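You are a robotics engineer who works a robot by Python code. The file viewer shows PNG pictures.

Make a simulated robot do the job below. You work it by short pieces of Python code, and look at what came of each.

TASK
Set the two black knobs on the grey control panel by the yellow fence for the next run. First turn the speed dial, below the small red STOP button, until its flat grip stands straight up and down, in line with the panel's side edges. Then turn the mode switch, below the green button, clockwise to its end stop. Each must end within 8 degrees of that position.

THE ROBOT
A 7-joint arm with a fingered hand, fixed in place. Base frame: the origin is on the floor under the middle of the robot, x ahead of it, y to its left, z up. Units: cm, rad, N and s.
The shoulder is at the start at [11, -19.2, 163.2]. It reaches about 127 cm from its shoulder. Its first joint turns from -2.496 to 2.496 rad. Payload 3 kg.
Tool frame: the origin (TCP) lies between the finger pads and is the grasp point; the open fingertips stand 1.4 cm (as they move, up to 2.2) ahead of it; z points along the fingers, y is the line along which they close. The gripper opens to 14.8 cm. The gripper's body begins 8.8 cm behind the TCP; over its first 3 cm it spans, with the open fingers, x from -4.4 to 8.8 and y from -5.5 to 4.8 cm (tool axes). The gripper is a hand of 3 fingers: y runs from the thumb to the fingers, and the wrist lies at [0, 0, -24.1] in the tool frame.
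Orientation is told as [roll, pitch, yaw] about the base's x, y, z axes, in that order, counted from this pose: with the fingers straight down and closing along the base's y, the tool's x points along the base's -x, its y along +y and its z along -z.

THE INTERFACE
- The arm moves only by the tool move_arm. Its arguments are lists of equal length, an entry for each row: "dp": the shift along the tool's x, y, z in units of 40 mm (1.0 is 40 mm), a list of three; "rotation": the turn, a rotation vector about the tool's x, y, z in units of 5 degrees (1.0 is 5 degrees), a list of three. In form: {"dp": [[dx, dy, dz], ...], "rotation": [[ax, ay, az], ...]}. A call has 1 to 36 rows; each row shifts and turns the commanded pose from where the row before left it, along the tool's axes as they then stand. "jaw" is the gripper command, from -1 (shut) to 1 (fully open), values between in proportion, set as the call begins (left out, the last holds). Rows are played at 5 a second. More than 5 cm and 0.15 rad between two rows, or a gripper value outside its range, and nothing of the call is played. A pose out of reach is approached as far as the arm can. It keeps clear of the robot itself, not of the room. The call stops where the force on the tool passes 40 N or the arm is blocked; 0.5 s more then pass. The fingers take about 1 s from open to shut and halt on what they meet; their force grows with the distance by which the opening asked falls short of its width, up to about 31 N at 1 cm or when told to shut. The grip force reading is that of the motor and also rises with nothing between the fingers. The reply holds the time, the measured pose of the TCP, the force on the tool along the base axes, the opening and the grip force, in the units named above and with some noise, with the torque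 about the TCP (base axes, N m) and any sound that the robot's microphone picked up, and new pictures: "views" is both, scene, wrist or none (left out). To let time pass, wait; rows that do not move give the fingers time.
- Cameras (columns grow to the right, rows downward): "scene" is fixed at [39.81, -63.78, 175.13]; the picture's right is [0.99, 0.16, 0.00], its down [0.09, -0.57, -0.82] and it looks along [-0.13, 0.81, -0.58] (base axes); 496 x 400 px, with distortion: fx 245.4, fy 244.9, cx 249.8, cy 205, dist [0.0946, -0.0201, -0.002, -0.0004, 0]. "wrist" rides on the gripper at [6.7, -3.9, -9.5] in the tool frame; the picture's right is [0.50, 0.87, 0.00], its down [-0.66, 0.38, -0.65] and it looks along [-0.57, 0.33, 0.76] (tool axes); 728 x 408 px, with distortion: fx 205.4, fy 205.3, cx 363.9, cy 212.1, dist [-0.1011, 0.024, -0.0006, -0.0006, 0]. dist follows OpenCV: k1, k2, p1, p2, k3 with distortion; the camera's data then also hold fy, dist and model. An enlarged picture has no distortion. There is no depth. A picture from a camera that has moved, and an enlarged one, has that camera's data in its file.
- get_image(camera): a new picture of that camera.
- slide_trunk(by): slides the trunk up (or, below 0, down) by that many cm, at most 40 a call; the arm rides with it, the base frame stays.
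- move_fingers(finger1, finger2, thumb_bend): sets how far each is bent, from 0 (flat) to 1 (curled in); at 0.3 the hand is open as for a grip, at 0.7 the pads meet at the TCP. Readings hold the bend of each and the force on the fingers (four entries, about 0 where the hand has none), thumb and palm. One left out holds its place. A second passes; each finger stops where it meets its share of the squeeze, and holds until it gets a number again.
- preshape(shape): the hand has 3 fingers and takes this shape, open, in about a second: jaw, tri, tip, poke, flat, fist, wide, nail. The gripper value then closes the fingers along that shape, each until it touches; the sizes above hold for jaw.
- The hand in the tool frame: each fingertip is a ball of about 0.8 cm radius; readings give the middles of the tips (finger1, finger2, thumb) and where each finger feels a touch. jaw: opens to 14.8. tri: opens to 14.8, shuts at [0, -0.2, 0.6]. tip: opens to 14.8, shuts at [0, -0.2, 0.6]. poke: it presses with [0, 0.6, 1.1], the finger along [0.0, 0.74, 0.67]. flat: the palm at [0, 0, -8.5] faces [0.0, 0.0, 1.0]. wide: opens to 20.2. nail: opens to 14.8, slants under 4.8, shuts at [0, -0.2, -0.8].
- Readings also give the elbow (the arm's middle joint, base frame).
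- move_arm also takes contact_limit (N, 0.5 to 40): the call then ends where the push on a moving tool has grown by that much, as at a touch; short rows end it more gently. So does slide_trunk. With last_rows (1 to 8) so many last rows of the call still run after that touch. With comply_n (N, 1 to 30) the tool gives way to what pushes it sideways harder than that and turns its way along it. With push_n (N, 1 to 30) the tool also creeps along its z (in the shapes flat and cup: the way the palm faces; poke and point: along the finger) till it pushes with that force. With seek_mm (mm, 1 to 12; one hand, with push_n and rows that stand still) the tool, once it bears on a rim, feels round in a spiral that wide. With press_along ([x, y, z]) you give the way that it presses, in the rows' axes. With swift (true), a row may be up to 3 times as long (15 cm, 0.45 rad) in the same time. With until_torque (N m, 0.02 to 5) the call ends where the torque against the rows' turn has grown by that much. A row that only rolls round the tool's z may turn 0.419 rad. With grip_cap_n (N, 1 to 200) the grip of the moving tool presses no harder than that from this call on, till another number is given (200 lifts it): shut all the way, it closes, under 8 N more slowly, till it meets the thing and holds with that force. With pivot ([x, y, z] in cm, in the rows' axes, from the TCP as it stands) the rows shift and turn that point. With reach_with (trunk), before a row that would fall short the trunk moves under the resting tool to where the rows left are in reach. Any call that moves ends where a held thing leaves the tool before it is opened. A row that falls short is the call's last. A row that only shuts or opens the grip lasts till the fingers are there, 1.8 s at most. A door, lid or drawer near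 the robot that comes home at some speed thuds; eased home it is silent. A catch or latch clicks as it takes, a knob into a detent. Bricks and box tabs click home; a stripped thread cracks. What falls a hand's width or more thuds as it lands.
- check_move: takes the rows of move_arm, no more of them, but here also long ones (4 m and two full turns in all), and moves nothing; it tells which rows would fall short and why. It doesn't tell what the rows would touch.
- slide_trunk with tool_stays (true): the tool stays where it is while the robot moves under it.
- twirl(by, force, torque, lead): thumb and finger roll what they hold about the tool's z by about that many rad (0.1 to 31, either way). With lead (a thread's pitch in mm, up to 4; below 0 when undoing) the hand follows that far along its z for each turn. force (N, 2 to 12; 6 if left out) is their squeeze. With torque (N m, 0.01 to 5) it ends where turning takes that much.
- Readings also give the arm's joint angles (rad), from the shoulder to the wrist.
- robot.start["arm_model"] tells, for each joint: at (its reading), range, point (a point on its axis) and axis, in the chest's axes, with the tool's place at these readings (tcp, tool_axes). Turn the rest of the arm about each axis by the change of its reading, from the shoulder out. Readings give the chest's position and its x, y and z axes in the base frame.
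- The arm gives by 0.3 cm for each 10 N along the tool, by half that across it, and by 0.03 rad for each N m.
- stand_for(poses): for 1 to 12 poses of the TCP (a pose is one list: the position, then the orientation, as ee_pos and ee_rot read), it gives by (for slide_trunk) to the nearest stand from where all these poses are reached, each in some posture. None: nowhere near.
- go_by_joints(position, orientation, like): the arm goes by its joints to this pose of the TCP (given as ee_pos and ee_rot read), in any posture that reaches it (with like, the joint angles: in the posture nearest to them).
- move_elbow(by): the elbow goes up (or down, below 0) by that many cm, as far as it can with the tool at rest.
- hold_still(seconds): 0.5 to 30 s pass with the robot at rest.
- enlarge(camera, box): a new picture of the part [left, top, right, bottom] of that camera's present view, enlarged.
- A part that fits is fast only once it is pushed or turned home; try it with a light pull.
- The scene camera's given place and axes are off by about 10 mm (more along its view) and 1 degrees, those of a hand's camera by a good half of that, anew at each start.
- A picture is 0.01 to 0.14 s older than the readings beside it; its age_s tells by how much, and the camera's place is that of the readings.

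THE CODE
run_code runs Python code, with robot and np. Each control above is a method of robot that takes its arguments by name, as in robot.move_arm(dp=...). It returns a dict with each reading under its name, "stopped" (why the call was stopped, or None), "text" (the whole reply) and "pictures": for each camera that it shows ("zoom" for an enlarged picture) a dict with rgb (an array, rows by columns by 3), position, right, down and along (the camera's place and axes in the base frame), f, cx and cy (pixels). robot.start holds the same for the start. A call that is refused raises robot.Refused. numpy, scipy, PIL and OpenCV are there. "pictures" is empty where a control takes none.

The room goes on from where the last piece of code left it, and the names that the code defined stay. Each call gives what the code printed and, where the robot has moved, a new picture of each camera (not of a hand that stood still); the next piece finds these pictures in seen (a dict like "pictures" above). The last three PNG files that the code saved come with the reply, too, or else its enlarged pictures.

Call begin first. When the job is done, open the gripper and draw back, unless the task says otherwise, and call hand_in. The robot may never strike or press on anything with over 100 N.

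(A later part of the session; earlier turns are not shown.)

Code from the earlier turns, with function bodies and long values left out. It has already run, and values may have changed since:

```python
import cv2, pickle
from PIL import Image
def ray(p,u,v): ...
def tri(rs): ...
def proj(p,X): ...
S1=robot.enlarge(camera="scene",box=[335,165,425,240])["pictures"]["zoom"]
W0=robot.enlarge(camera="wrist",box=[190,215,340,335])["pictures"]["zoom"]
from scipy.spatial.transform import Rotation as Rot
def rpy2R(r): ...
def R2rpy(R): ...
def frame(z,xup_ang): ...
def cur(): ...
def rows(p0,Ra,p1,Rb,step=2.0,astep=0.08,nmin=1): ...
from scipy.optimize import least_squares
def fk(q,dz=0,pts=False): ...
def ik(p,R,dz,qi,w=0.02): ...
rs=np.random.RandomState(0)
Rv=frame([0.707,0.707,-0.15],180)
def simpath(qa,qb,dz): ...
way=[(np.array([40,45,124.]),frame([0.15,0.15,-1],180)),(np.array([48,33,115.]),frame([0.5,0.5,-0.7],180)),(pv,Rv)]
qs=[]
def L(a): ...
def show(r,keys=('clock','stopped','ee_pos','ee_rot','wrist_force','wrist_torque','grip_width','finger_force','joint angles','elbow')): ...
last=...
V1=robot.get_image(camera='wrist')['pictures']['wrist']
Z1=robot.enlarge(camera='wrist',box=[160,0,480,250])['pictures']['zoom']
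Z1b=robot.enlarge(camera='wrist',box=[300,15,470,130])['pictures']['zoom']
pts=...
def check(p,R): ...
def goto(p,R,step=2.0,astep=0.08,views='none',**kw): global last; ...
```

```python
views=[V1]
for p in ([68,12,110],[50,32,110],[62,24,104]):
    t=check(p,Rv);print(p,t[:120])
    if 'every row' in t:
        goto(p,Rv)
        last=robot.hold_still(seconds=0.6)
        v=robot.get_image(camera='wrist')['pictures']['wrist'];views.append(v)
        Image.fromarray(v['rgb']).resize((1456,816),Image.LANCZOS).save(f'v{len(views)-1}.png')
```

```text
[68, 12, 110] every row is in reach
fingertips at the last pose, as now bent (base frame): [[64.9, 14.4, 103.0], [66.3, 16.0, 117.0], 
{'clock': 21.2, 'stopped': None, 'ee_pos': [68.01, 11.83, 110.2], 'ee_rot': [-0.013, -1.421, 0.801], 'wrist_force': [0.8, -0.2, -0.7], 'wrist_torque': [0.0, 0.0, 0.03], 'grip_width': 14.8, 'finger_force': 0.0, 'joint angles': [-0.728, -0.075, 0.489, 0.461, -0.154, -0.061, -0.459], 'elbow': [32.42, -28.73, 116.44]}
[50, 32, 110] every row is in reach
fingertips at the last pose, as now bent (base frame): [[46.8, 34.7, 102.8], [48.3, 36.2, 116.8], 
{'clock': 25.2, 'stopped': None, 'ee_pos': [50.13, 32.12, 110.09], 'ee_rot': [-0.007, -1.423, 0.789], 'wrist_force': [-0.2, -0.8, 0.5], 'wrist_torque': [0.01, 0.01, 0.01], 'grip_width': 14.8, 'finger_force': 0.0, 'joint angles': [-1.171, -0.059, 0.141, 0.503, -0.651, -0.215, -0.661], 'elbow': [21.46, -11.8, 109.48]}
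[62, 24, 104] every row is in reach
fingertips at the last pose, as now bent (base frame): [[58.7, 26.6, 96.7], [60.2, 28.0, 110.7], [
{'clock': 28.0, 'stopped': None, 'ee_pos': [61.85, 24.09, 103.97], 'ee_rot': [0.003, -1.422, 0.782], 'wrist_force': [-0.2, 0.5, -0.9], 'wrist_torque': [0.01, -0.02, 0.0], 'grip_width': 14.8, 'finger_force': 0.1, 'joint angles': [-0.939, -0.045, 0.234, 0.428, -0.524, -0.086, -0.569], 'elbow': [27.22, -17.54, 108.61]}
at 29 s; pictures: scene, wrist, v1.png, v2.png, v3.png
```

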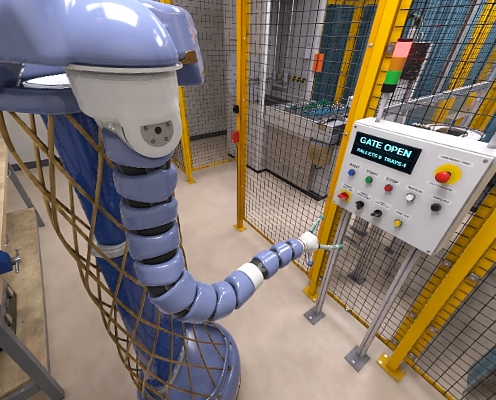

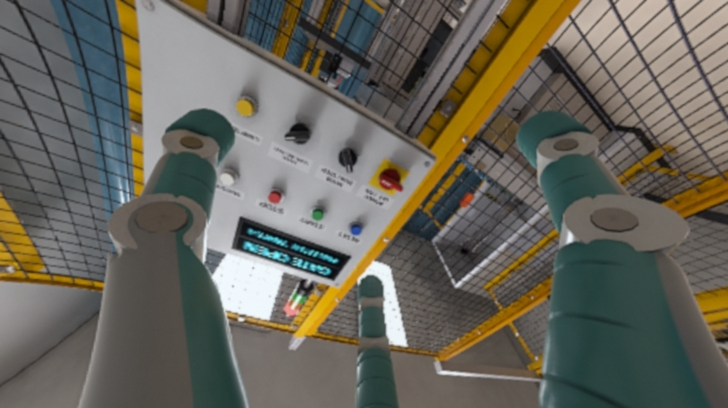

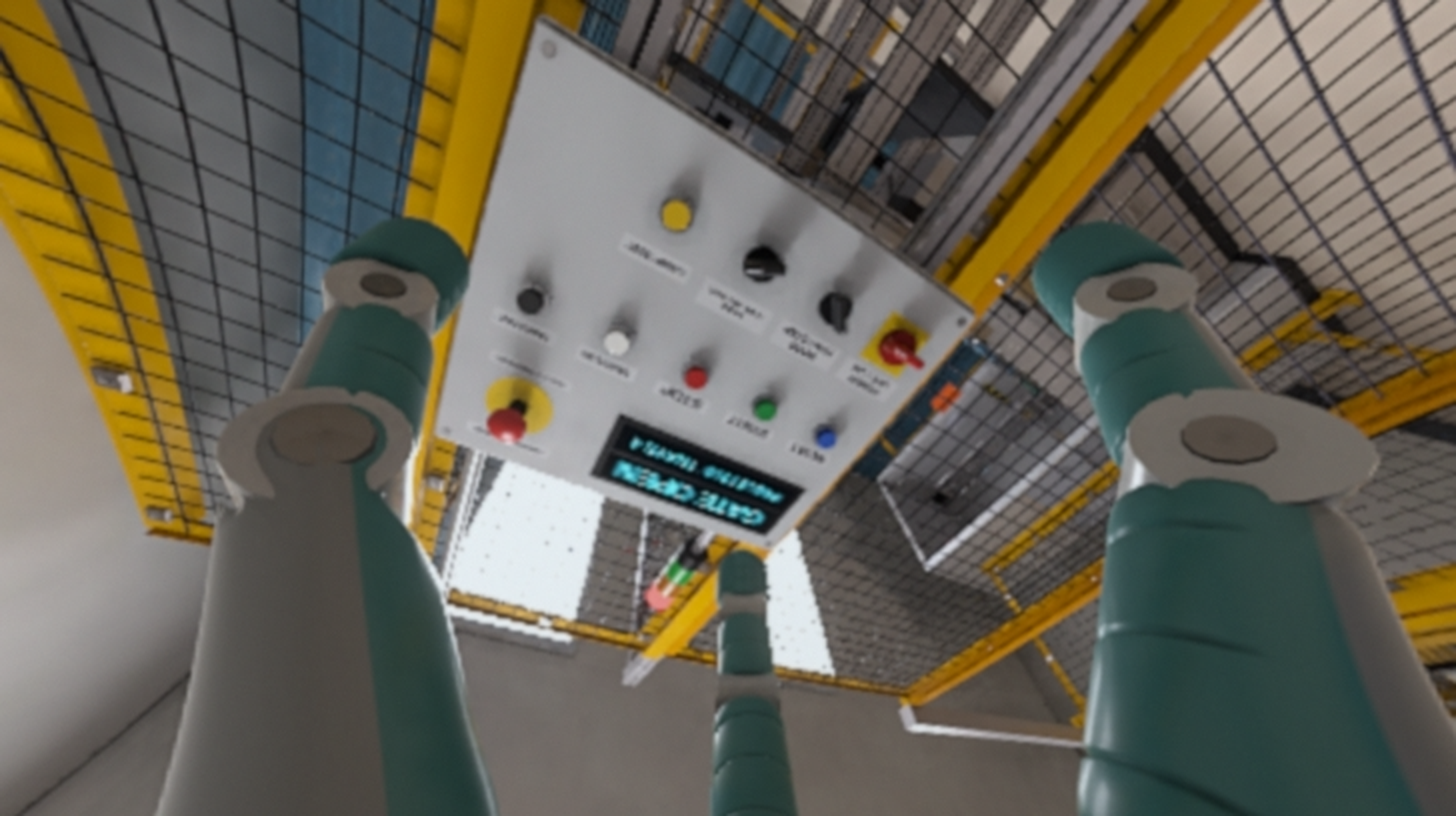

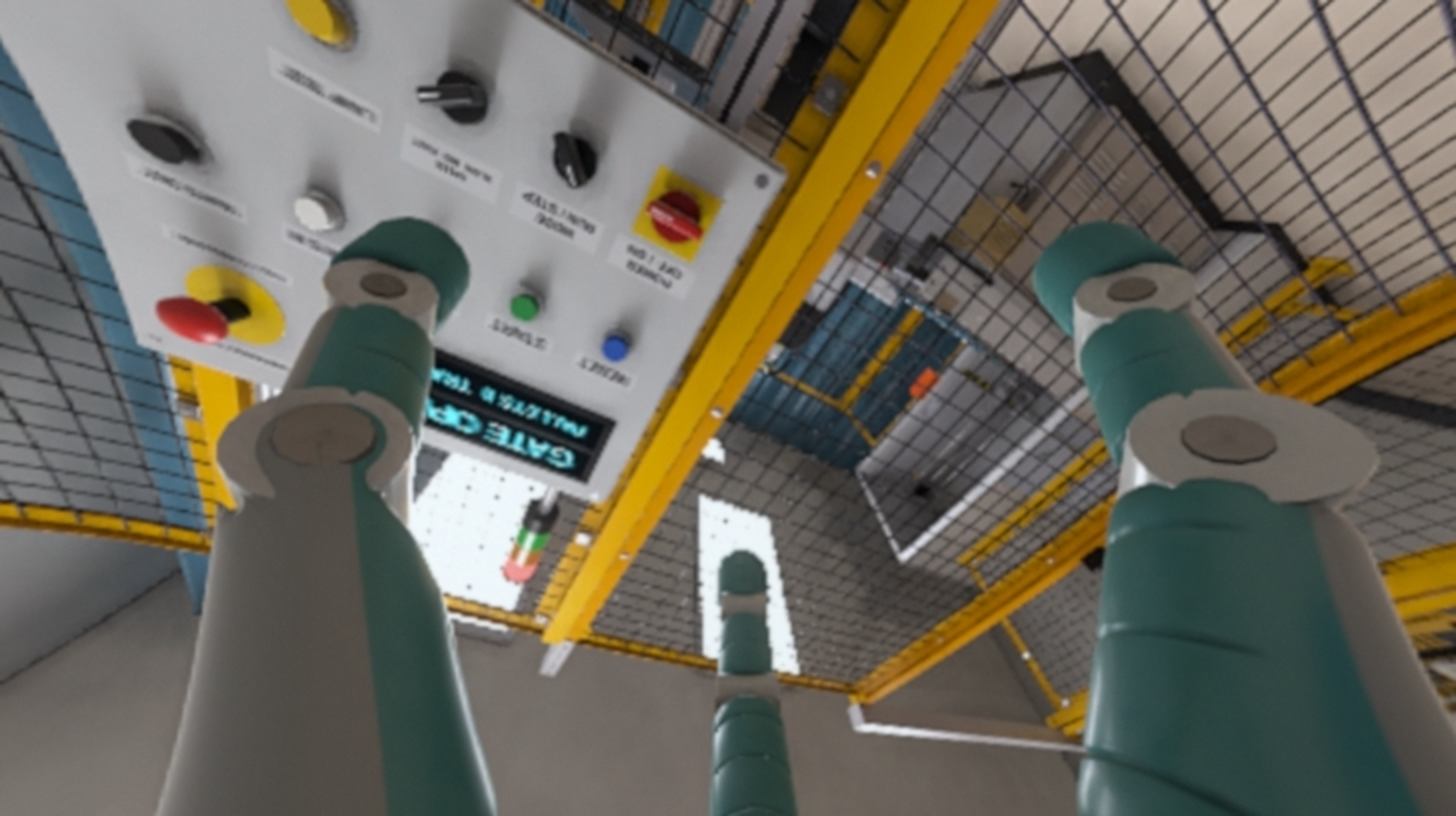

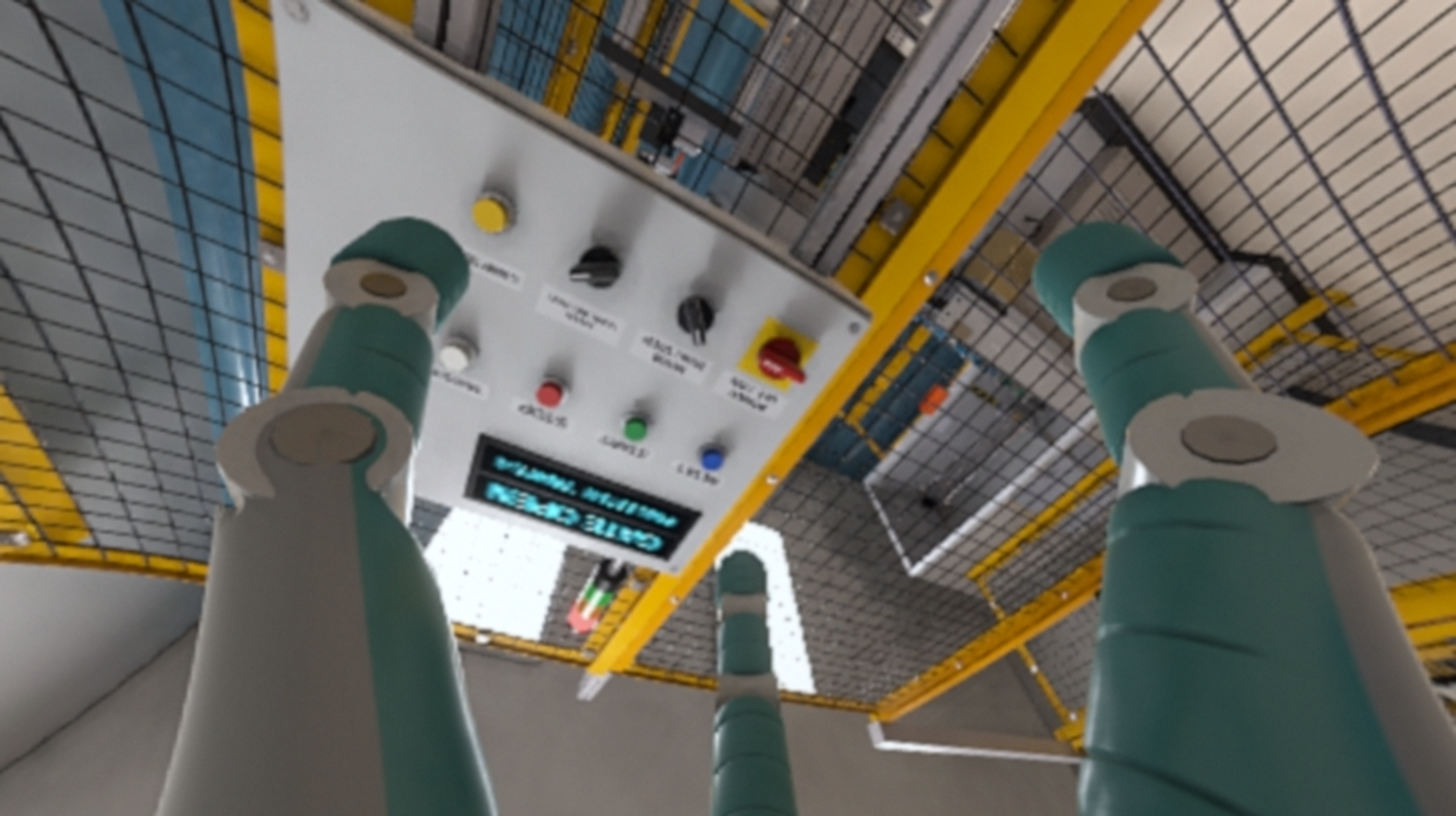

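```python
def h(p): return ((p[0]+.5)/2-.5,(p[1]+.5)/2-.5)
obs={
'screwBL':[(582,157),(961,321),(762,181),(854,327)],
'screwBR':[None,(549,48),None,(297,10)],
'screwTL':[(427,381),(762,541),(594,495),(673,568)],
'screwTR':[None,(447,430),(155,338),None],
'dispBL':[(453,327),(805,489),(617,421),(702,513)],
'dispTL':[(424,373),(771,536),(587,484),(668,562)],
'dispBR':[(285,248),(619,413),None,(480,433)],
'dispTR':[(266,311),(589,475),None,(463,496)],
'ycTL':[(524,216),(897,379),(698,263),(788,392)],
'ycTR':[(489,192),(862,355),(634,231),(739,368)],
'ycBR':[(518,146),(893,313),(663,166),(771,318)],
'ycBL':[(553,172),(929,337),(721,202),(817,343)],
'reset':[(464,275),(826,437),(614,348),(711,460)],
'start':[(409,245),(765,409),(523,307),(635,429)],
'stop':[(344,210),(695,377),None,(549,394)],
'lamp':[(303,27),(677,215),None,(490,214)],
'speedtop':[(389,88),(766,266),(441,94),(590,270)],
'modetop':[(464,139),(842,315),(570,162),(699,323)],
}
cams=[Z1]+views[1:]
X={}
for k,o in obs.items():
    rs_=[ray(c,*(p if i==0 else h(p))) for i,(c,p) in enumerate(zip(cams,o)) if p]
    X[k],e=tri(rs_);print(k,X[k],e)
pl=np.array([X[k] for k in X if k[:2] in('sc','di','yc')])
c=pl.mean(0);u,s,vt=np.linalg.svd(pl-c);nn=vt[2]*np.sign(vt[2,0]);print(nn.round(4),(pl-c)@nn)
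print('yaw',np.degrees(np.arctan2(nn[1],nn[0])),'tilt',np.degrees(np.arcsin(nn[2])))
for k in X: print(k,round((X[k]-c)@nn,2))
```

```text
screwBL [ 69.4   53.87 103.01] [0.31, 0.2, 0.1, 0.05]
screwBR [101.91  21.22 103.04] [0.12, 0.12]
screwTL [ 70.2   54.85 144.1 ] [0.68, 0.66, 0.3, 0.28]
screwTR [102.12  21.28 142.84] [0.06, 0.06]
dispBL [ 70.54  52.57 131.13] [0.28, 0.23, 0.06, 0.12]
dispTL [ 69.9   51.85 140.62] [0.28, 0.29, 0.04, 0.17]
dispBR [ 89.61  33.75 131.2 ] [0.22, 0.2, 0.18]
dispTR [ 89.96  33.99 142.1 ] [0.13, 0.08, 0.11]
ycTL [ 70.77  52.84 111.99] [0.16, 0.26, 0.2, 0.13]
ycTR [ 74.72  48.1  111.86] [0.1, 0.14, 0.06, 0.11]
ycBR [ 74.75  48.24 106.17] [0.28, 0.29, 0.09, 0.08]
ycBL [ 70.82  52.09 106.16] [0.38, 0.23, 0.09, 0.12]
reset [ 72.22  49.31 122.46] [0.21, 0.26, 0.1, 0.13]
start [ 78.5   42.95 122.44] [0.26, 0.23, 0.15, 0.08]
stop [ 85.08  36.84 122.57] [0.16, 0.13, 0.11]
lamp [ 91.13  30.31 109.  ] [0.08, 0.06, 0.05]
speedtop [ 83.5   35.14 108.99] [0.4, 0.28, 0.26, 0.17]
modetop [ 77.26  42.   108.99] [0.11, 0.15, 0.15, 0.19]
[ 0.71  0.71 -0.01] [ 0.17  0.05  1.08 -0.11 -0.18 -1.23 -0.03  0.3   0.34 -0.22 -0.05 -0.11]
yaw 45.046603308107386 tilt -0.5005069796418947
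screwBL 0.17
screwBR 0.05
screwTL 1.08
screwTR -0.11
dispBL -0.18
dispTL -1.23
dispBR -0.03
dispTR 0.3
ycTL 0.34
ycTR -0.22
ycBR -0.05
ycBL -0.11
reset -1.23
start -1.28
stop -0.97
lamp -1.2
speedtop -3.16
modetop -2.72
at 29 s; pictures: none, as the robot has not moved
```

```python
n=np.array([1,1,0])/np.sqrt(2);rt=np.array([1,-1,0])/np.sqrt(2);up=np.array([0,0,1.])
D=87.05
def P(s,z,d): return rt*s+up*z+n*(D-d)
def pc(X): X=np.array(X);return np.array([X@rt,X[2],D-X@n])
for a in (180,135,90,45,0,-135,-90,-45):
    print(a,check(P(34.1,109,13),frame(n,a))[:200].split('\n')[0])
goto(P(34.1,109,13),frame(n,180))
last=robot.hold_still(seconds=0.6)
C1=robot.get_image(camera='wrist')['pictures']['wrist']
ZC1=robot.enlarge(camera='wrist',box=[240,0,560,200])['pictures']['zoom']
```

```text
180 every row is in reach
135 every row is in reach
90 every row is in reach
45 every row is in reach
0 every row is in reach
-135 every row is in reach
-90 every row is in reach
-45 every row is in reach
{'clock': 31.4, 'stopped': None, 'ee_pos': [76.73, 28.28, 108.99], 'ee_rot': [-0.448, -1.569, 1.235], 'wrist_force': [0.1, 0.4, 0.1], 'wrist_torque': [0.02, -0.03, -0.02], 'grip_width': 14.8, 'finger_force': 0.1, 'joint angles': [-0.82, 0.084, 0.194, 0.305, -0.586, 0.04, -0.616], 'elbow': [36.78, -8.75, 110.59]}
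at 32 s; pictures: scene, wrist, 059_zoom.png
```

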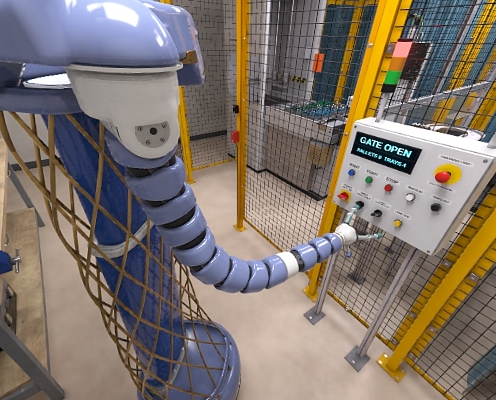

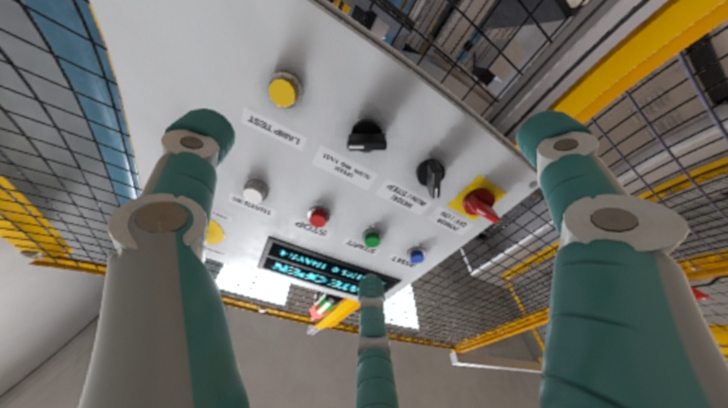

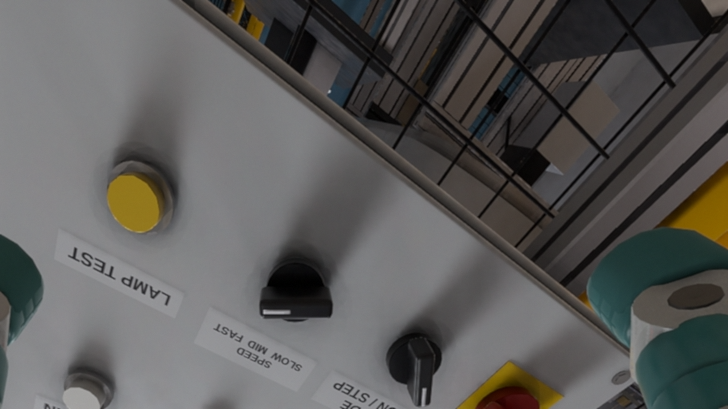

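```python
def projm(p,Xs):
    Xs=np.asarray(Xs,float)-p['position']
    c=np.c_[Xs@p['right'],Xs@p['down'],Xs@p['along']]
    x=c[:,0]/c[:,2];y=c[:,1]/c[:,2]
    if 'dist' in p:
        k1,k2,p1,p2,k3=p['dist'];r2=x*x+y*y;f=1+k1*r2+k2*r2**2+k3*r2**3
        x,y=x*f+2*p1*x*y+p2*(r2+2*x*x),y*f+p1*(r2+2*y*y)+2*p2*x*y
    return np.c_[x*p['f']+p['cx'],y*p.get('fy',p['f'])+p['cy']]
def rect(p,s0,s1,z0,z1,d,ppc=40,grid=True):
    ss=np.arange(s0,s1,1/ppc);zz=np.arange(z1,z0,-1/ppc)
    S,Z=np.meshgrid(ss,zz)
    Xs=S.reshape(-1,1)*rt+Z.reshape(-1,1)*up+n*(D-d)
    uv=projm(p,Xs).astype(np.float32).reshape(len(zz),len(ss),2)
    im=cv2.remap(np.ascontiguousarray(p['rgb']),uv[...,0],uv[...,1],cv2.INTER_CUBIC)
    im=(255*(im/255.)**0.6).astype(np.uint8)
    if grid:
        for s in range(int(np.ceil(s0)),int(s1)+1):
            for z in range(int(np.ceil(z0)),int(z1)+1):
                cv2.circle(im,(int(round((s-s0)*ppc)),int(round((z1-z)*ppc))),1,(0,255,0),-1)
    return im
def zoomat(Xs,pad=10,cam='wrist'):
    v=robot.get_image(camera=cam)['pictures'][cam]
    uv=projm(v,Xs);H,W=v['rgb'].shape[:2]
    b=[int(max(0,uv[:,0].min()-pad)),int(max(0,uv[:,1].min()-pad)),int(min(W,uv[:,0].max()+pad)),int(min(H,uv[:,1].max()+pad))]
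    return v,robot.enlarge(camera=cam,box=b)['pictures']['zoom']
def kbox(s,m=3): return [P(s+a,109+b,d) for a in(-m,m) for b in(-m,m) for d in (0,3)]
shots=[]
for a in (180,90,-90):
    if a==-90: goto(P(34.1,109,13),frame(n,180),astep=0.14)
    goto(P(34.1,109,13),frame(n,a),astep=0.14)
    last=robot.hold_still(seconds=0.6)
    v,z=zoomat(kbox(34.1,2.5),pad=3);shots.append((a,v,z,cur()))
Image.fromarray(np.vstack([(255*(s[2]['rgb']/255.)**0.6).astype(np.uint8) for s in shots])).save('zs.png')
Image.fromarray(np.hstack([rect(s[2],30.1,38.1,105,113,3.0,50) for s in shots])).save('rs.png')
```

```text
{'clock': 33.1, 'stopped': None, 'ee_pos': [76.56, 28.27, 108.82], 'ee_rot': [-0.435, -1.57, 1.225], 'wrist_force': [-1.1, -0.2, 0.0], 'wrist_torque': [-0.04, 0.01, 0.0], 'grip_width': 14.8, 'finger_force': 0.1, 'joint angles': [-0.815, 0.084, 0.188, 0.307, -0.59, 0.04, -0.623], 'elbow': [36.46, -8.82, 110.78]}
{'clock': 36.7, 'stopped': None, 'ee_pos': [76.37, 28.38, 108.61], 'ee_rot': [-1.574, -0.007, 2.357], 'wrist_force': [0.5, 0.0, 0.1], 'wrist_torque': [-0.02, 0.0, 0.02], 'grip_width': 14.8, 'finger_force': 0.1, 'joint angles': [-0.613, 0.091, 0.056, 0.314, -1.251, 0.072, -1.782], 'elbow': [34.58, -6.7, 109.25]}
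{'clock': 40.2, 'stopped': None, 'ee_pos': [76.52, 28.13, 109.07], 'ee_rot': [3.081, -1.567, -2.297], 'wrist_force': [1.1, 0.4, -0.2], 'wrist_torque': [0.0, -0.01, -0.07], 'grip_width': 14.8, 'finger_force': 0.0, 'joint angles': [-0.805, 0.082, 0.183, 0.309, -0.602, 0.04, -0.618], 'elbow': [36.12, -8.5, 110.54]}
{'clock': 43.1, 'stopped': None, 'ee_pos': [76.41, 28.16, 109.14], 'ee_rot': [1.575, -0.002, -0.788], 'wrist_force': [0.0, 0.3, -0.3], 'wrist_torque': [0.01, 0.0, 0.03], 'grip_width': 14.8, 'finger_force': 0.0, 'joint angles': [-0.92, 0.073, 0.25, 0.302, 0.147, 0.037, 0.335], 'elbow': [37.17, -9.74, 110.89]}
at 44 s; pictures: scene, wrist, zs.png, rs.png
```

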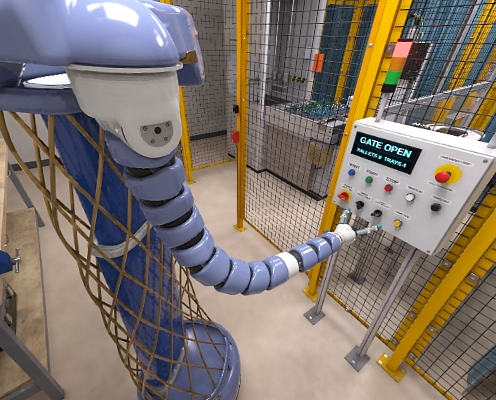

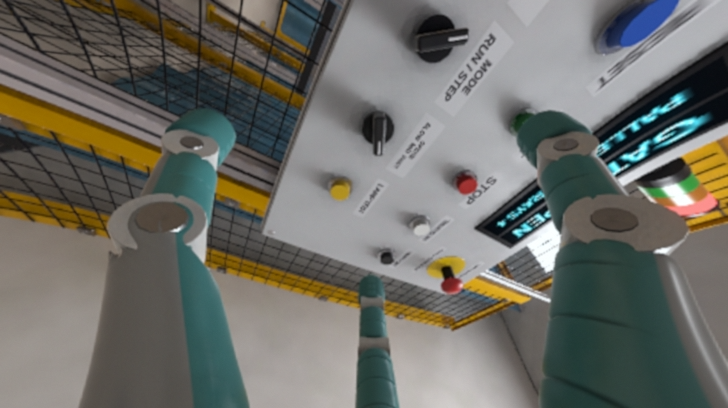

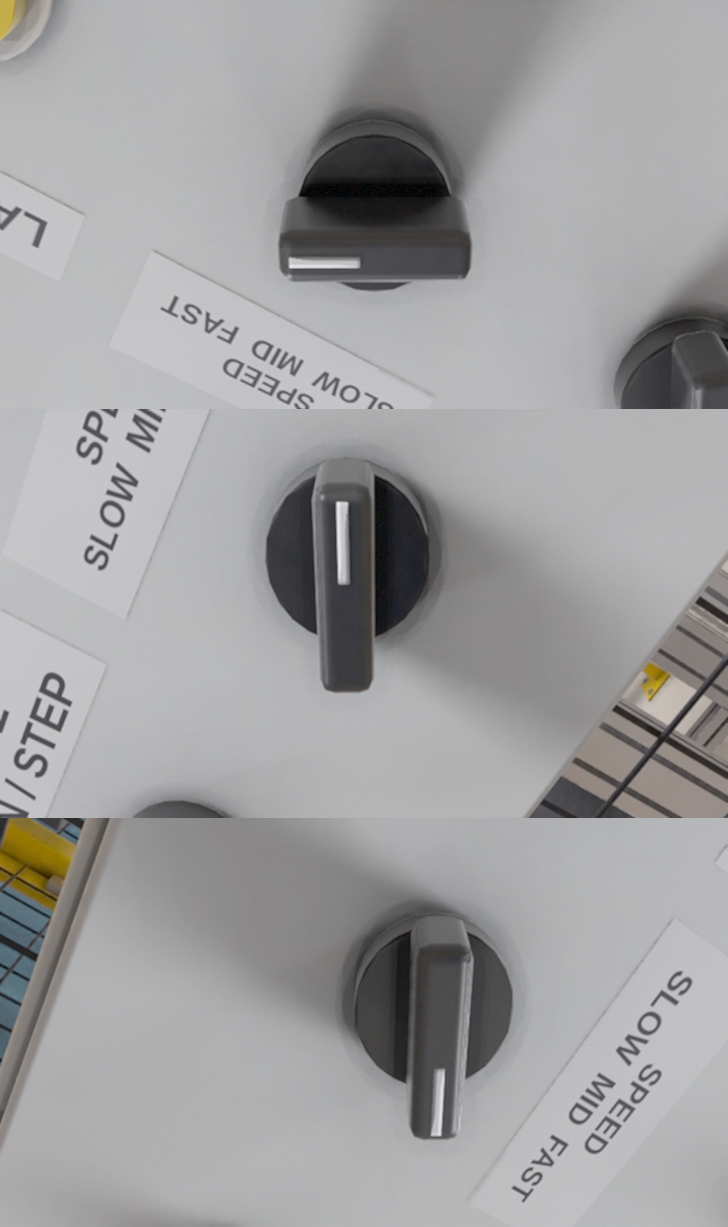

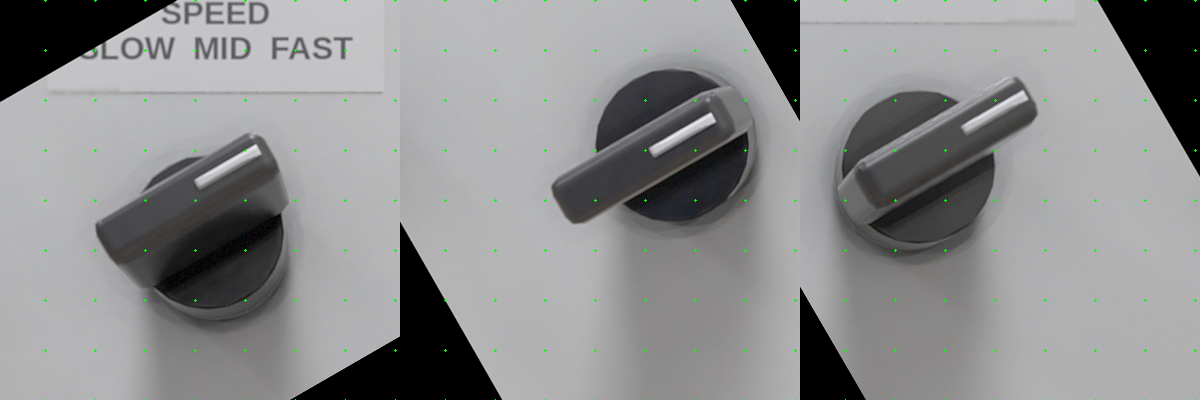

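```python
allv=[W0,Z1]+views[1:]+[C1]+[s[1] for s in shots]
ims=[rect(v,10,60,100,146,0,10,False) for v in allv]
Image.fromarray(np.vstack([np.hstack(ims[0:3]),np.hstack(ims[3:6]),np.hstack(ims[6:9])])).save('all.png')
Image.fromarray(rect(Z1,10,60,100,146,0,20,False)).save('ref.png')
```

```text
at 44 s; pictures: all.png, ref.png
```

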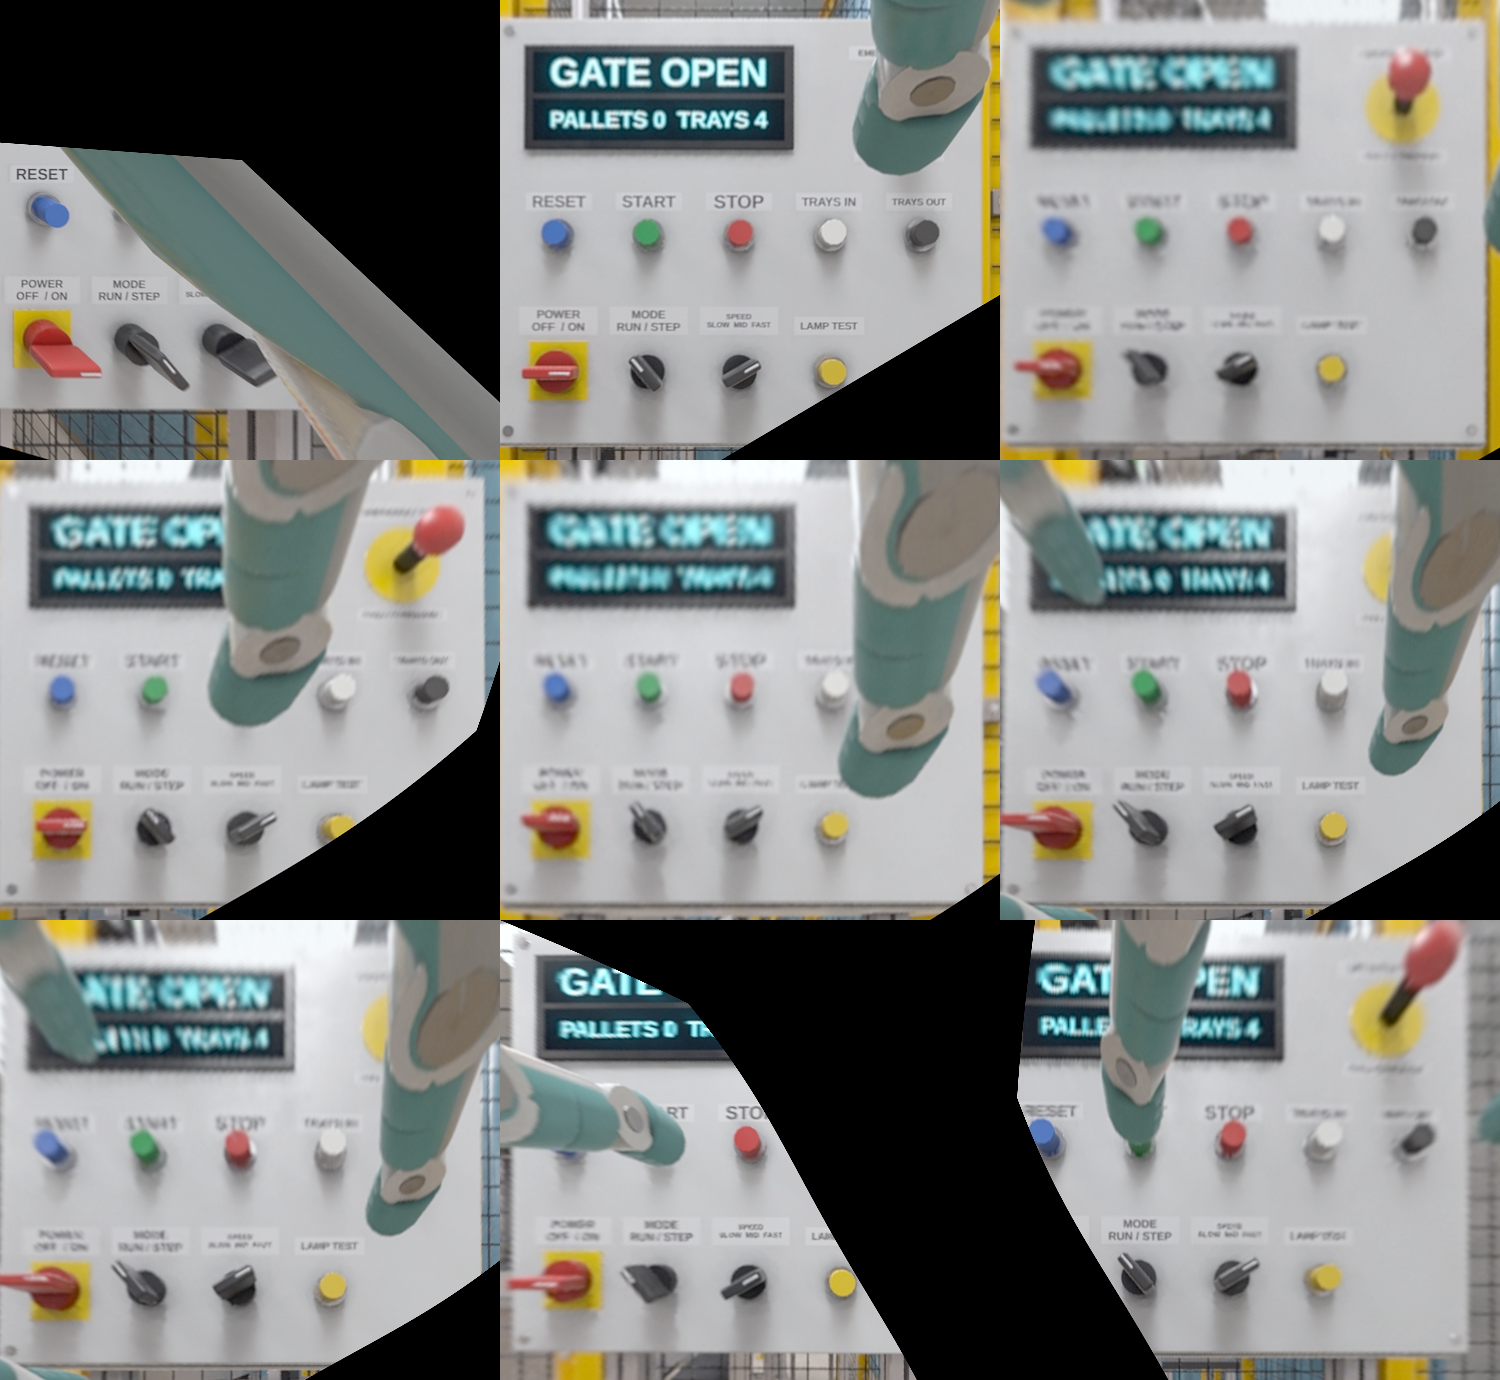

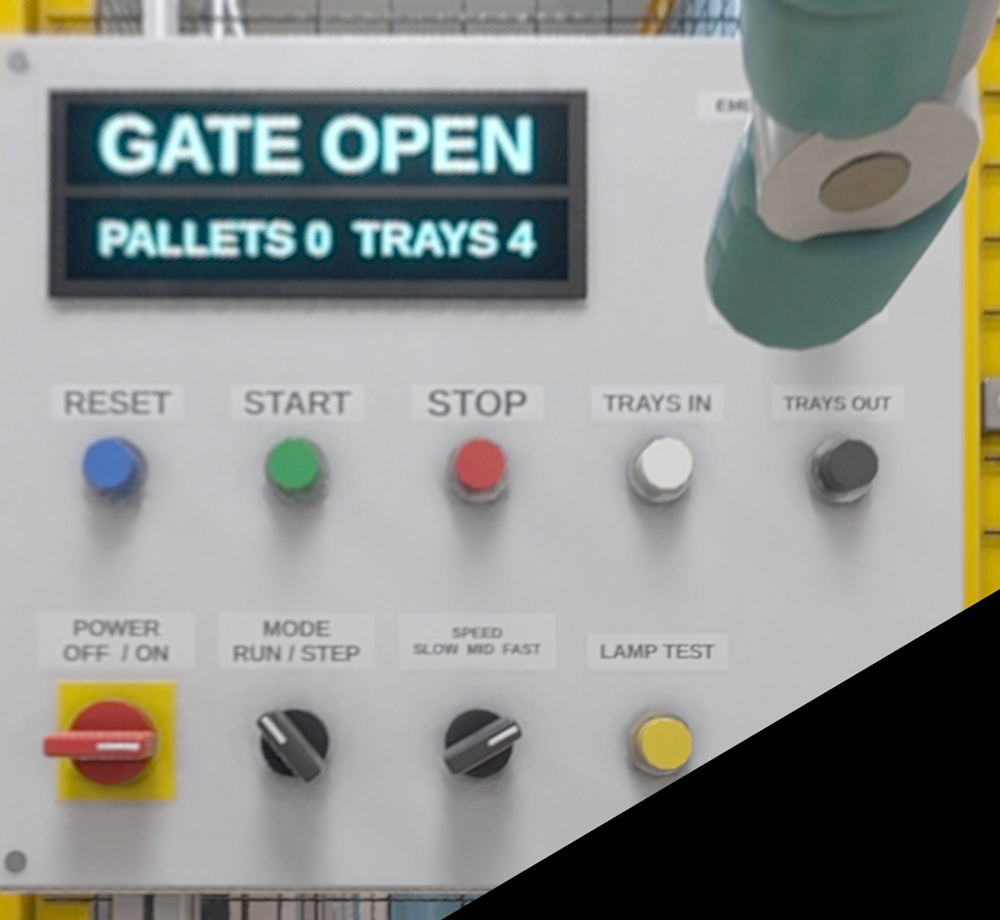

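```python
ppc=20
ref=cv2.cvtColor(rect(Z1,10,60,100,146,0,ppc,False),cv2.COLOR_RGB2GRAY).astype(np.float32)
patches={'reset':(117,402,70,22),'start':(297,402,70,22),'stop':(477,402,70,22),'tin':(657,403,70,22),'tout':(837,403,70,22),'power':(116,640,75,32),'mode':(296,641,80,32),'speed':(477,641,80,32),'lamp':(657,651,72,22),'screw':(16,861,14,14),'gate':(200,143,110,38),'pal':(210,240,120,28),'open':(430,143,110,38),'tr':(447,240,100,28)}
OBS=[]
def match(v,vi):
    out=[]
    g=cv2.cvtColor(rect(v,7,63,97,149,0,ppc,False),cv2.COLOR_RGB2GRAY).astype(np.float32)
    g=cv2.GaussianBlur(g,(0,0),2);rb=cv2.GaussianBlur(ref,(0,0),3)
    for k,(u,w,a,b) in patches.items():
        t=rb[w-b:w+b+1,u-a:u+a+1];m=55
        sub=g[w+60-b-m:w+60+b+1+m,u+60-a-m:u+60+a+1+m]
        r=cv2.matchTemplate(sub,t,cv2.TM_CCOEFF_NORMED);_,mx,_,loc=cv2.minMaxLoc(r)
        if mx>0.85 and 0<loc[0]<2*m and 0<loc[1]<2*m:
            s=10+(u+loc[0]-m)/ppc;z=146-(w+loc[1]-m)/ppc
            out.append((vi,k,projm(v,[P(s,z,0)])[0],mx,(loc[0]-m)/ppc,-(loc[1]-m)/ppc))
    return out
for vi,v in enumerate(allv):
    o=match(v,vi);OBS+=o
    print(vi,[(x[1],round(x[3],2),x[4],x[5]) for x in o])
```

```text
0 [('tin', 1.0, -1.0, 1.9), ('screw', 1.0, -2.0, -2.5), ('pal', 1.0, 2.7, -0.9), ('tr', 0.95, -0.55, -1.6)]
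1 [('reset', 0.98, 0.0, 0.0), ('start', 0.98, 0.0, 0.0), ('stop', 0.97, 0.0, 0.0), ('tin', 0.98, 0.0, 0.0), ('tout', 0.98, 0.0, 0.0), ('power', 0.98, 0.0, 0.0), ('mode', 0.98, 0.0, 0.0), ('speed', 0.99, 0.0, 0.0), ('lamp', 0.98, 0.0, 0.0), ('screw', 1.0, 0.0, 0.0), ('gate', 1.0, 0.0, 0.0), ('pal', 1.0, 0.0, 0.0), ('open', 1.0, 0.0, 0.0), ('tr', 0.99, 0.0, 0.0)]
2 [('reset', 0.88, 0.55, 0.0), ('stop', 0.88, 0.4, 0.0), ('tin', 0.93, 0.4, 0.0), ('tout', 0.95, 0.3, 0.0), ('power', 0.94, 0.5, 0.05), ('mode', 0.94, 0.45, 0.1), ('speed', 0.95, 0.35, 0.05), ('lamp', 0.94, 0.3, 0.05), ('screw', 0.96, 0.55, 0.15), ('gate', 0.88, 0.4, -0.05), ('pal', 0.87, 0.2, 0.0), ('tr', 0.93, 0.3, 0.05)]
3 [('reset', 0.91, 0.4, 0.05), ('start', 0.91, 0.35, 0.1), ('tout', 0.96, 0.35, 0.1), ('power', 0.97, 0.4, 0.1), ('mode', 0.97, 0.35, 0.1), ('speed', 0.98, 0.35, 0.15), ('lamp', 0.96, 0.3, 0.15), ('screw', 0.99, 0.4, 0.15), ('gate', 0.95, 0.5, 0.1), ('pal', 0.96, 0.45, 0.1)]
4 [('reset', 0.9, 0.25, 0.05), ('start', 0.88, 0.25, 0.1), ('stop', 0.88, 0.2, 0.1), ('power', 0.93, 0.2, 0.1), ('mode', 0.95, 0.25, 0.15), ('speed', 0.97, 0.15, 0.15), ('screw', 0.96, 0.35, 0.2), ('gate', 0.88, 0.2, 0.2), ('tr', 0.89, 0.3, 0.2)]
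5 [('tin', 0.89, 0.2, -0.15), ('power', 0.96, 0.5, 0.0), ('mode', 0.97, 0.4, 0.0), ('speed', 0.98, 0.3, 0.0), ('lamp', 0.98, 0.15, 0.05), ('screw', 0.95, 0.6, 0.2), ('open', 0.85, 0.3, -0.05), ('tr', 0.94, 0.25, 0.0)]
6 [('tin', 0.89, 0.1, -0.15), ('power', 0.96, 0.25, -0.05), ('mode', 0.97, 0.2, -0.05), ('speed', 0.97, 0.1, 0.0), ('lamp', 0.98, 0.05, 0.0), ('screw', 0.97, 0.3, 0.0), ('tr', 0.95, 0.1, 0.1)]
7 [('tin', 1.0, -2.7, 2.5), ('power', 0.97, 1.45, 1.0), ('mode', 0.98, 1.3, 1.0), ('speed', 0.98, 1.2, 0.95), ('screw', 0.91, 1.6, 1.1), ('pal', 0.97, 1.0, 1.05)]
8 [('stop', 0.9, -0.95, 0.95), ('tin', 0.87, -1.05, 0.85), ('power', 1.0, -1.0, -2.5), ('mode', 0.98, -0.85, 1.1), ('speed', 0.98, -0.9, 1.05), ('lamp', 0.97, -1.05, 1.0), ('tr', 0.89, -0.85, 1.15)]
at 44 s; pictures: none, as the robot has not moved
```

```python
good=[o for o in OBS if o[0]!=0 and not(o[0]==7 and o[1]=='tin') and not (o[0]==8 and o[1]=='power')]
# hand-picked from W0's rectified view
for k,(px,py) in {'reset':(42,174),'power':(42,290),'mode':(129,290)}.items():
    good.append((0,k,projm(W0,[P(10+px/10,146-py/10,0)])[0],1,0,0))
names=list(patches)
cpos=np.array([6.7,-3.9,-9.5]);CR=np.array([[0.5,0.866,0],[-0.655,0.378,-0.654],[-0.566,0.327,0.757]]).T
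def corr(v,x,e=None):
    Rc=np.c_[v['right'],v['down'],v['along']]
    w=dict(v);R2=Rc@Rot.from_rotvec(x[3:6]).as_matrix();p=v['position']+Rc@x[:3]
    if e is not None: p=p+e[:3];R2=Rot.from_rotvec(e[3:]).as_matrix()@R2
    w['position']=p;w['right'],w['down'],w['along']=R2.T
    return w
def unpack(x):
    yaw,Dd=x[6],x[7];nn=np.array([np.cos(yaw),np.sin(yaw),0]);rr=np.array([nn[1],-nn[0],0])
    sz=x[8:8+2*len(names)].reshape(-1,2)
    Xp={k:nn*(Dd-(0.3 if k in('gate','pal','open','tr') else 0))+rr*sz[i,0]+up*sz[i,1] for i,k in enumerate(names)}
    return Xp,x[8+2*len(names):].reshape(-1,6)
def res(x):
    Xp,E=unpack(x);vs=[corr(v,x,E[i]) for i,v in enumerate(allv)]
    r=[(projm(vs[o[0]],[Xp[o[1]]])[0]-o[2])/(0.4*vs[o[0]]['f']/205) for o in good]
    return np.r_[np.concatenate(r),x[:3]/0.5,x[3:6]/0.01,(E[:,:3]/0.07).ravel(),(E[:,3:]/0.002).ravel()]
x0=np.r_[np.zeros(6),np.pi/4,D,np.array([[10+patches[k][0]/20,146-patches[k][1]/20] for k in names]).ravel(),np.zeros(6*len(allv))]
s=least_squares(res,x0,loss='soft_l1',x_scale='jac');xs=s.x
cov=np.linalg.inv(s.jac.T@s.jac);sd=np.sqrt(np.diag(cov))
print('cam',xs[:3],np.degrees(xs[3:6]),'sd',sd[:3],np.degrees(sd[3:6]));print('tool-frame offset',CR@xs[:3])
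print('yaw',np.degrees(xs[6]),np.degrees(sd[6]),'D',xs[7],sd[7],'rms',np.sqrt(np.mean(s.fun**2)))
Xp,E=unpack(xs);print(E[:,:3],np.degrees(E[:,3:]))
for k in names: print(k,pc(Xp[k]))
```

```text
cam [-0.54 -0.43  1.58] [-0.43 -0.04  0.05] sd [0.07 0.13 0.12] [0.13 0.15 0.19]
tool-frame offset [-0.88 -0.11  1.48]
yaw 45.062247059520566 0.21995618861317595 D 88.5653919460459 0.16362924391858719 rms 0.4540734087030684
[[ 0.   -0.04  0.  ]
 [ 0.08 -0.02  0.04]
 [-0.05  0.01  0.01]
 [-0.09  0.02  0.01]
 [ 0.    0.01  0.  ]
 [-0.05  0.   -0.08]
 [ 0.06  0.03  0.01]
 [ 0.01 -0.02  0.01]
 [ 0.02 -0.   -0.03]] [[-0.03 -0.01 -0.1 ]
 [ 0.07 -0.05 -0.19]
 [-0.01 -0.03  0.1 ]
 [-0.03 -0.06  0.07]
 [-0.03  0.01  0.01]
 [-0.08 -0.    0.07]
 [ 0.01  0.06 -0.03]
 [ 0.   -0.   -0.02]
 [-0.    0.03 -0.03]]
reset [ 16.07 126.96  -1.53]
start [ 25.07 126.97  -1.54]
stop [ 34.05 126.95  -1.55]
tin [ 43.07 126.86  -1.56]
tout [ 52.06 126.85  -1.57]
power [ 16.01 115.06  -1.53]
mode [ 25.01 115.01  -1.54]
speed [ 34.03 114.98  -1.55]
lamp [ 42.99 114.48  -1.56]
screw [ 11.07 104.05  -1.53]
gate [ 20.29 139.79  -1.24]
pal [ 20.72 134.91  -1.24]
open [ 31.74 139.78  -1.25]
tr [ 32.58 134.94  -1.25]
at 44 s; pictures: none, as the robot has not moved
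```

```python
D_old=D
a,v,z,(p,R)=shots[2]
im=cv2.resize(v['rgb'],None,fx=2,fy=2,interpolation=cv2.INTER_CUBIC)
sph=rs.randn(600,3);sph/=np.linalg.norm(sph,axis=1)[:,None]
print(last['fingertips'])
for vv,col in ((v,(255,0,0)),(corr(v,xs),(0,255,0))):
    for t in last['fingertips']:
        uv=projm(vv,p+R@np.array(t)+0.8*sph)*2+0.5
        cv2.polylines(im,[cv2.convexHull(uv.astype(np.int32))],True,col,1)
Image.fromarray(im).save('tips.png')
# marker inner end, and top centre
mk=[(359,262),(344,584-409),(439,1069-818)]
for cc in (lambda z:z,lambda z:corr(z,xs)):
    Xk,e=tri([ray(cc(s_[2]),*m) for s_,m in zip(shots,mk)]);print(pc(Xk),e)
D=float(xs[7])
Image.fromarray(np.hstack([rect(corr(s_[2],xs),30,38,106,114,2.9,50) for s_ in shots])).save('rs.png')
```

```text
[[7.13, 4.14, 0.61], [-7.1, 4.06, 0.58], [0.08, -8.27, 0.63]]
[ 34.05 110.15   1.36] [0.42, 0.72, 0.71]
[ 34.23 110.12   2.16] [0.04, 0.08, 0.08]
at 44 s; pictures: tips.png, rs.png
```

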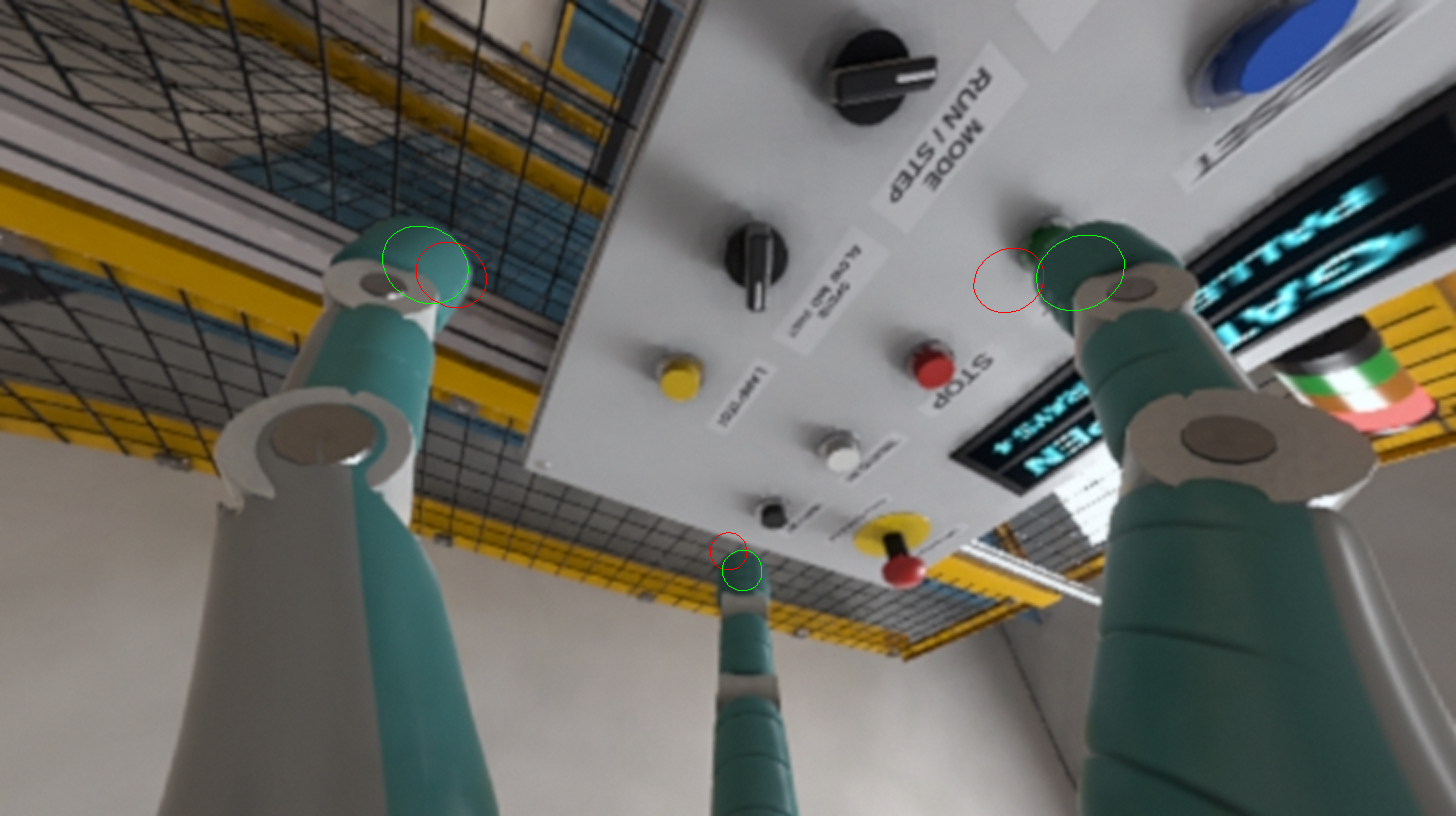

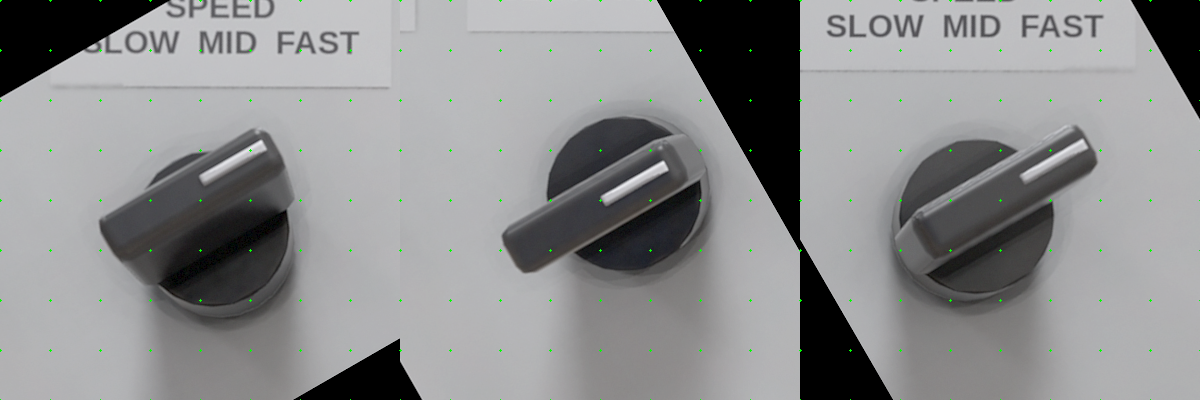

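```python
Image.fromarray(np.hstack([rect(corr(s_[2],xs),30,38,106,114,3.6,50) for s_ in shots])).save('rs.png')
def still(k=3,**kw):
    global last
    last=robot.move_arm(dp=[[0,0,0]]*k,rotation=[[0,0,0]]*k,**kw);return last
for sh in ('tip','jaw'):
    last=robot.preshape(shape=sh)
    for j in (0,-0.4,-0.7,-0.85):
        still(3,jaw=j);print(sh,j,last['grip_width'],last['bend'],last['fingertips'],last['finger_force'])
print(last['text'])
```

```text
tip 0 7.39 [0.5, 0.5, 0.5] [[3.98, 2.23, 0.61], [-3.87, 2.22, 0.64], [0.02, -4.53, 0.62]] 0.0
tip -0.4 4.34 [0.58, 0.58, 0.58] [[2.61, 1.49, 0.6], [-2.66, 1.48, 0.63], [-0.02, -3.01, 0.6]] 0.2
tip -0.7 2.13 [0.64, 0.64, 0.64] [[1.63, 0.89, 0.63], [-1.63, 0.83, 0.54], [0.08, -1.89, 0.55]] 0.1
tip -0.85 1.03 [0.69, 0.69, 0.67] [[1.0, 0.49, 0.53], [-0.86, 0.49, 0.6], [-0.05, -1.15, 0.5]] 0.0
jaw 0 7.32 [0.5, 0.5, 0.5] [[3.82, 2.16, 0.61], [-3.84, 2.18, 0.63], [-0.03, -4.47, 0.59]] 0.0
jaw -0.4 4.38 [0.58, 0.58, 0.58] [[2.65, 1.49, 0.63], [-2.58, 1.52, 0.56], [0.01, -3.04, 0.6]] 0.1
jaw -0.7 2.23 [0.64, 0.64, 0.64] [[1.58, 0.86, 0.64], [-1.65, 0.97, 0.63], [-0.02, -1.96, 0.56]] 0.1
jaw -0.85 1.03 [0.67, 0.67, 0.67] [[1.08, 0.59, 0.58], [-1.1, 0.59, 0.56], [0.01, -1.3, 0.62]] 0.0
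clock: 58.1
ee_pos: [76.42, 28.14, 109.12]
ee_rot: [1.575, -0.002, -0.788]
wrist_force: [0.4, 0.8, 0.2]
mean force: [-0.15, -0.25, -0.13]
wrist_torque: [0.01, 0.01, -0.01]
grip_width: 1.03
finger_force: 0.0
shape: jaw
bend: [0.67, 0.67, 0.67]
finger forces: [0.0, 0.1, 0.0, 0.0, 0.1, 0.0]
fingertips: [[1.08, 0.59, 0.58], [-1.1, 0.59, 0.56], [0.01, -1.3, 0.62]]
joint angles: [-0.918, 0.075, 0.25, 0.302, 0.147, 0.037, 0.335]
elbow: [37.17, -9.74, 110.89]
joints allow a turn about the tool's z of: [3.316, -4.363]
trunk travel left (down, up): [-83.0, 6.0]
chest position: [0.1, -0.22, 162.5]
chest axes: [[1.0, 0.0, -0.0012], [0.0, 1.0, 0.0006], [0.0012, -0.0006, 1.0]]
at 58 s; pictures: scene, wrist, rs.png
```

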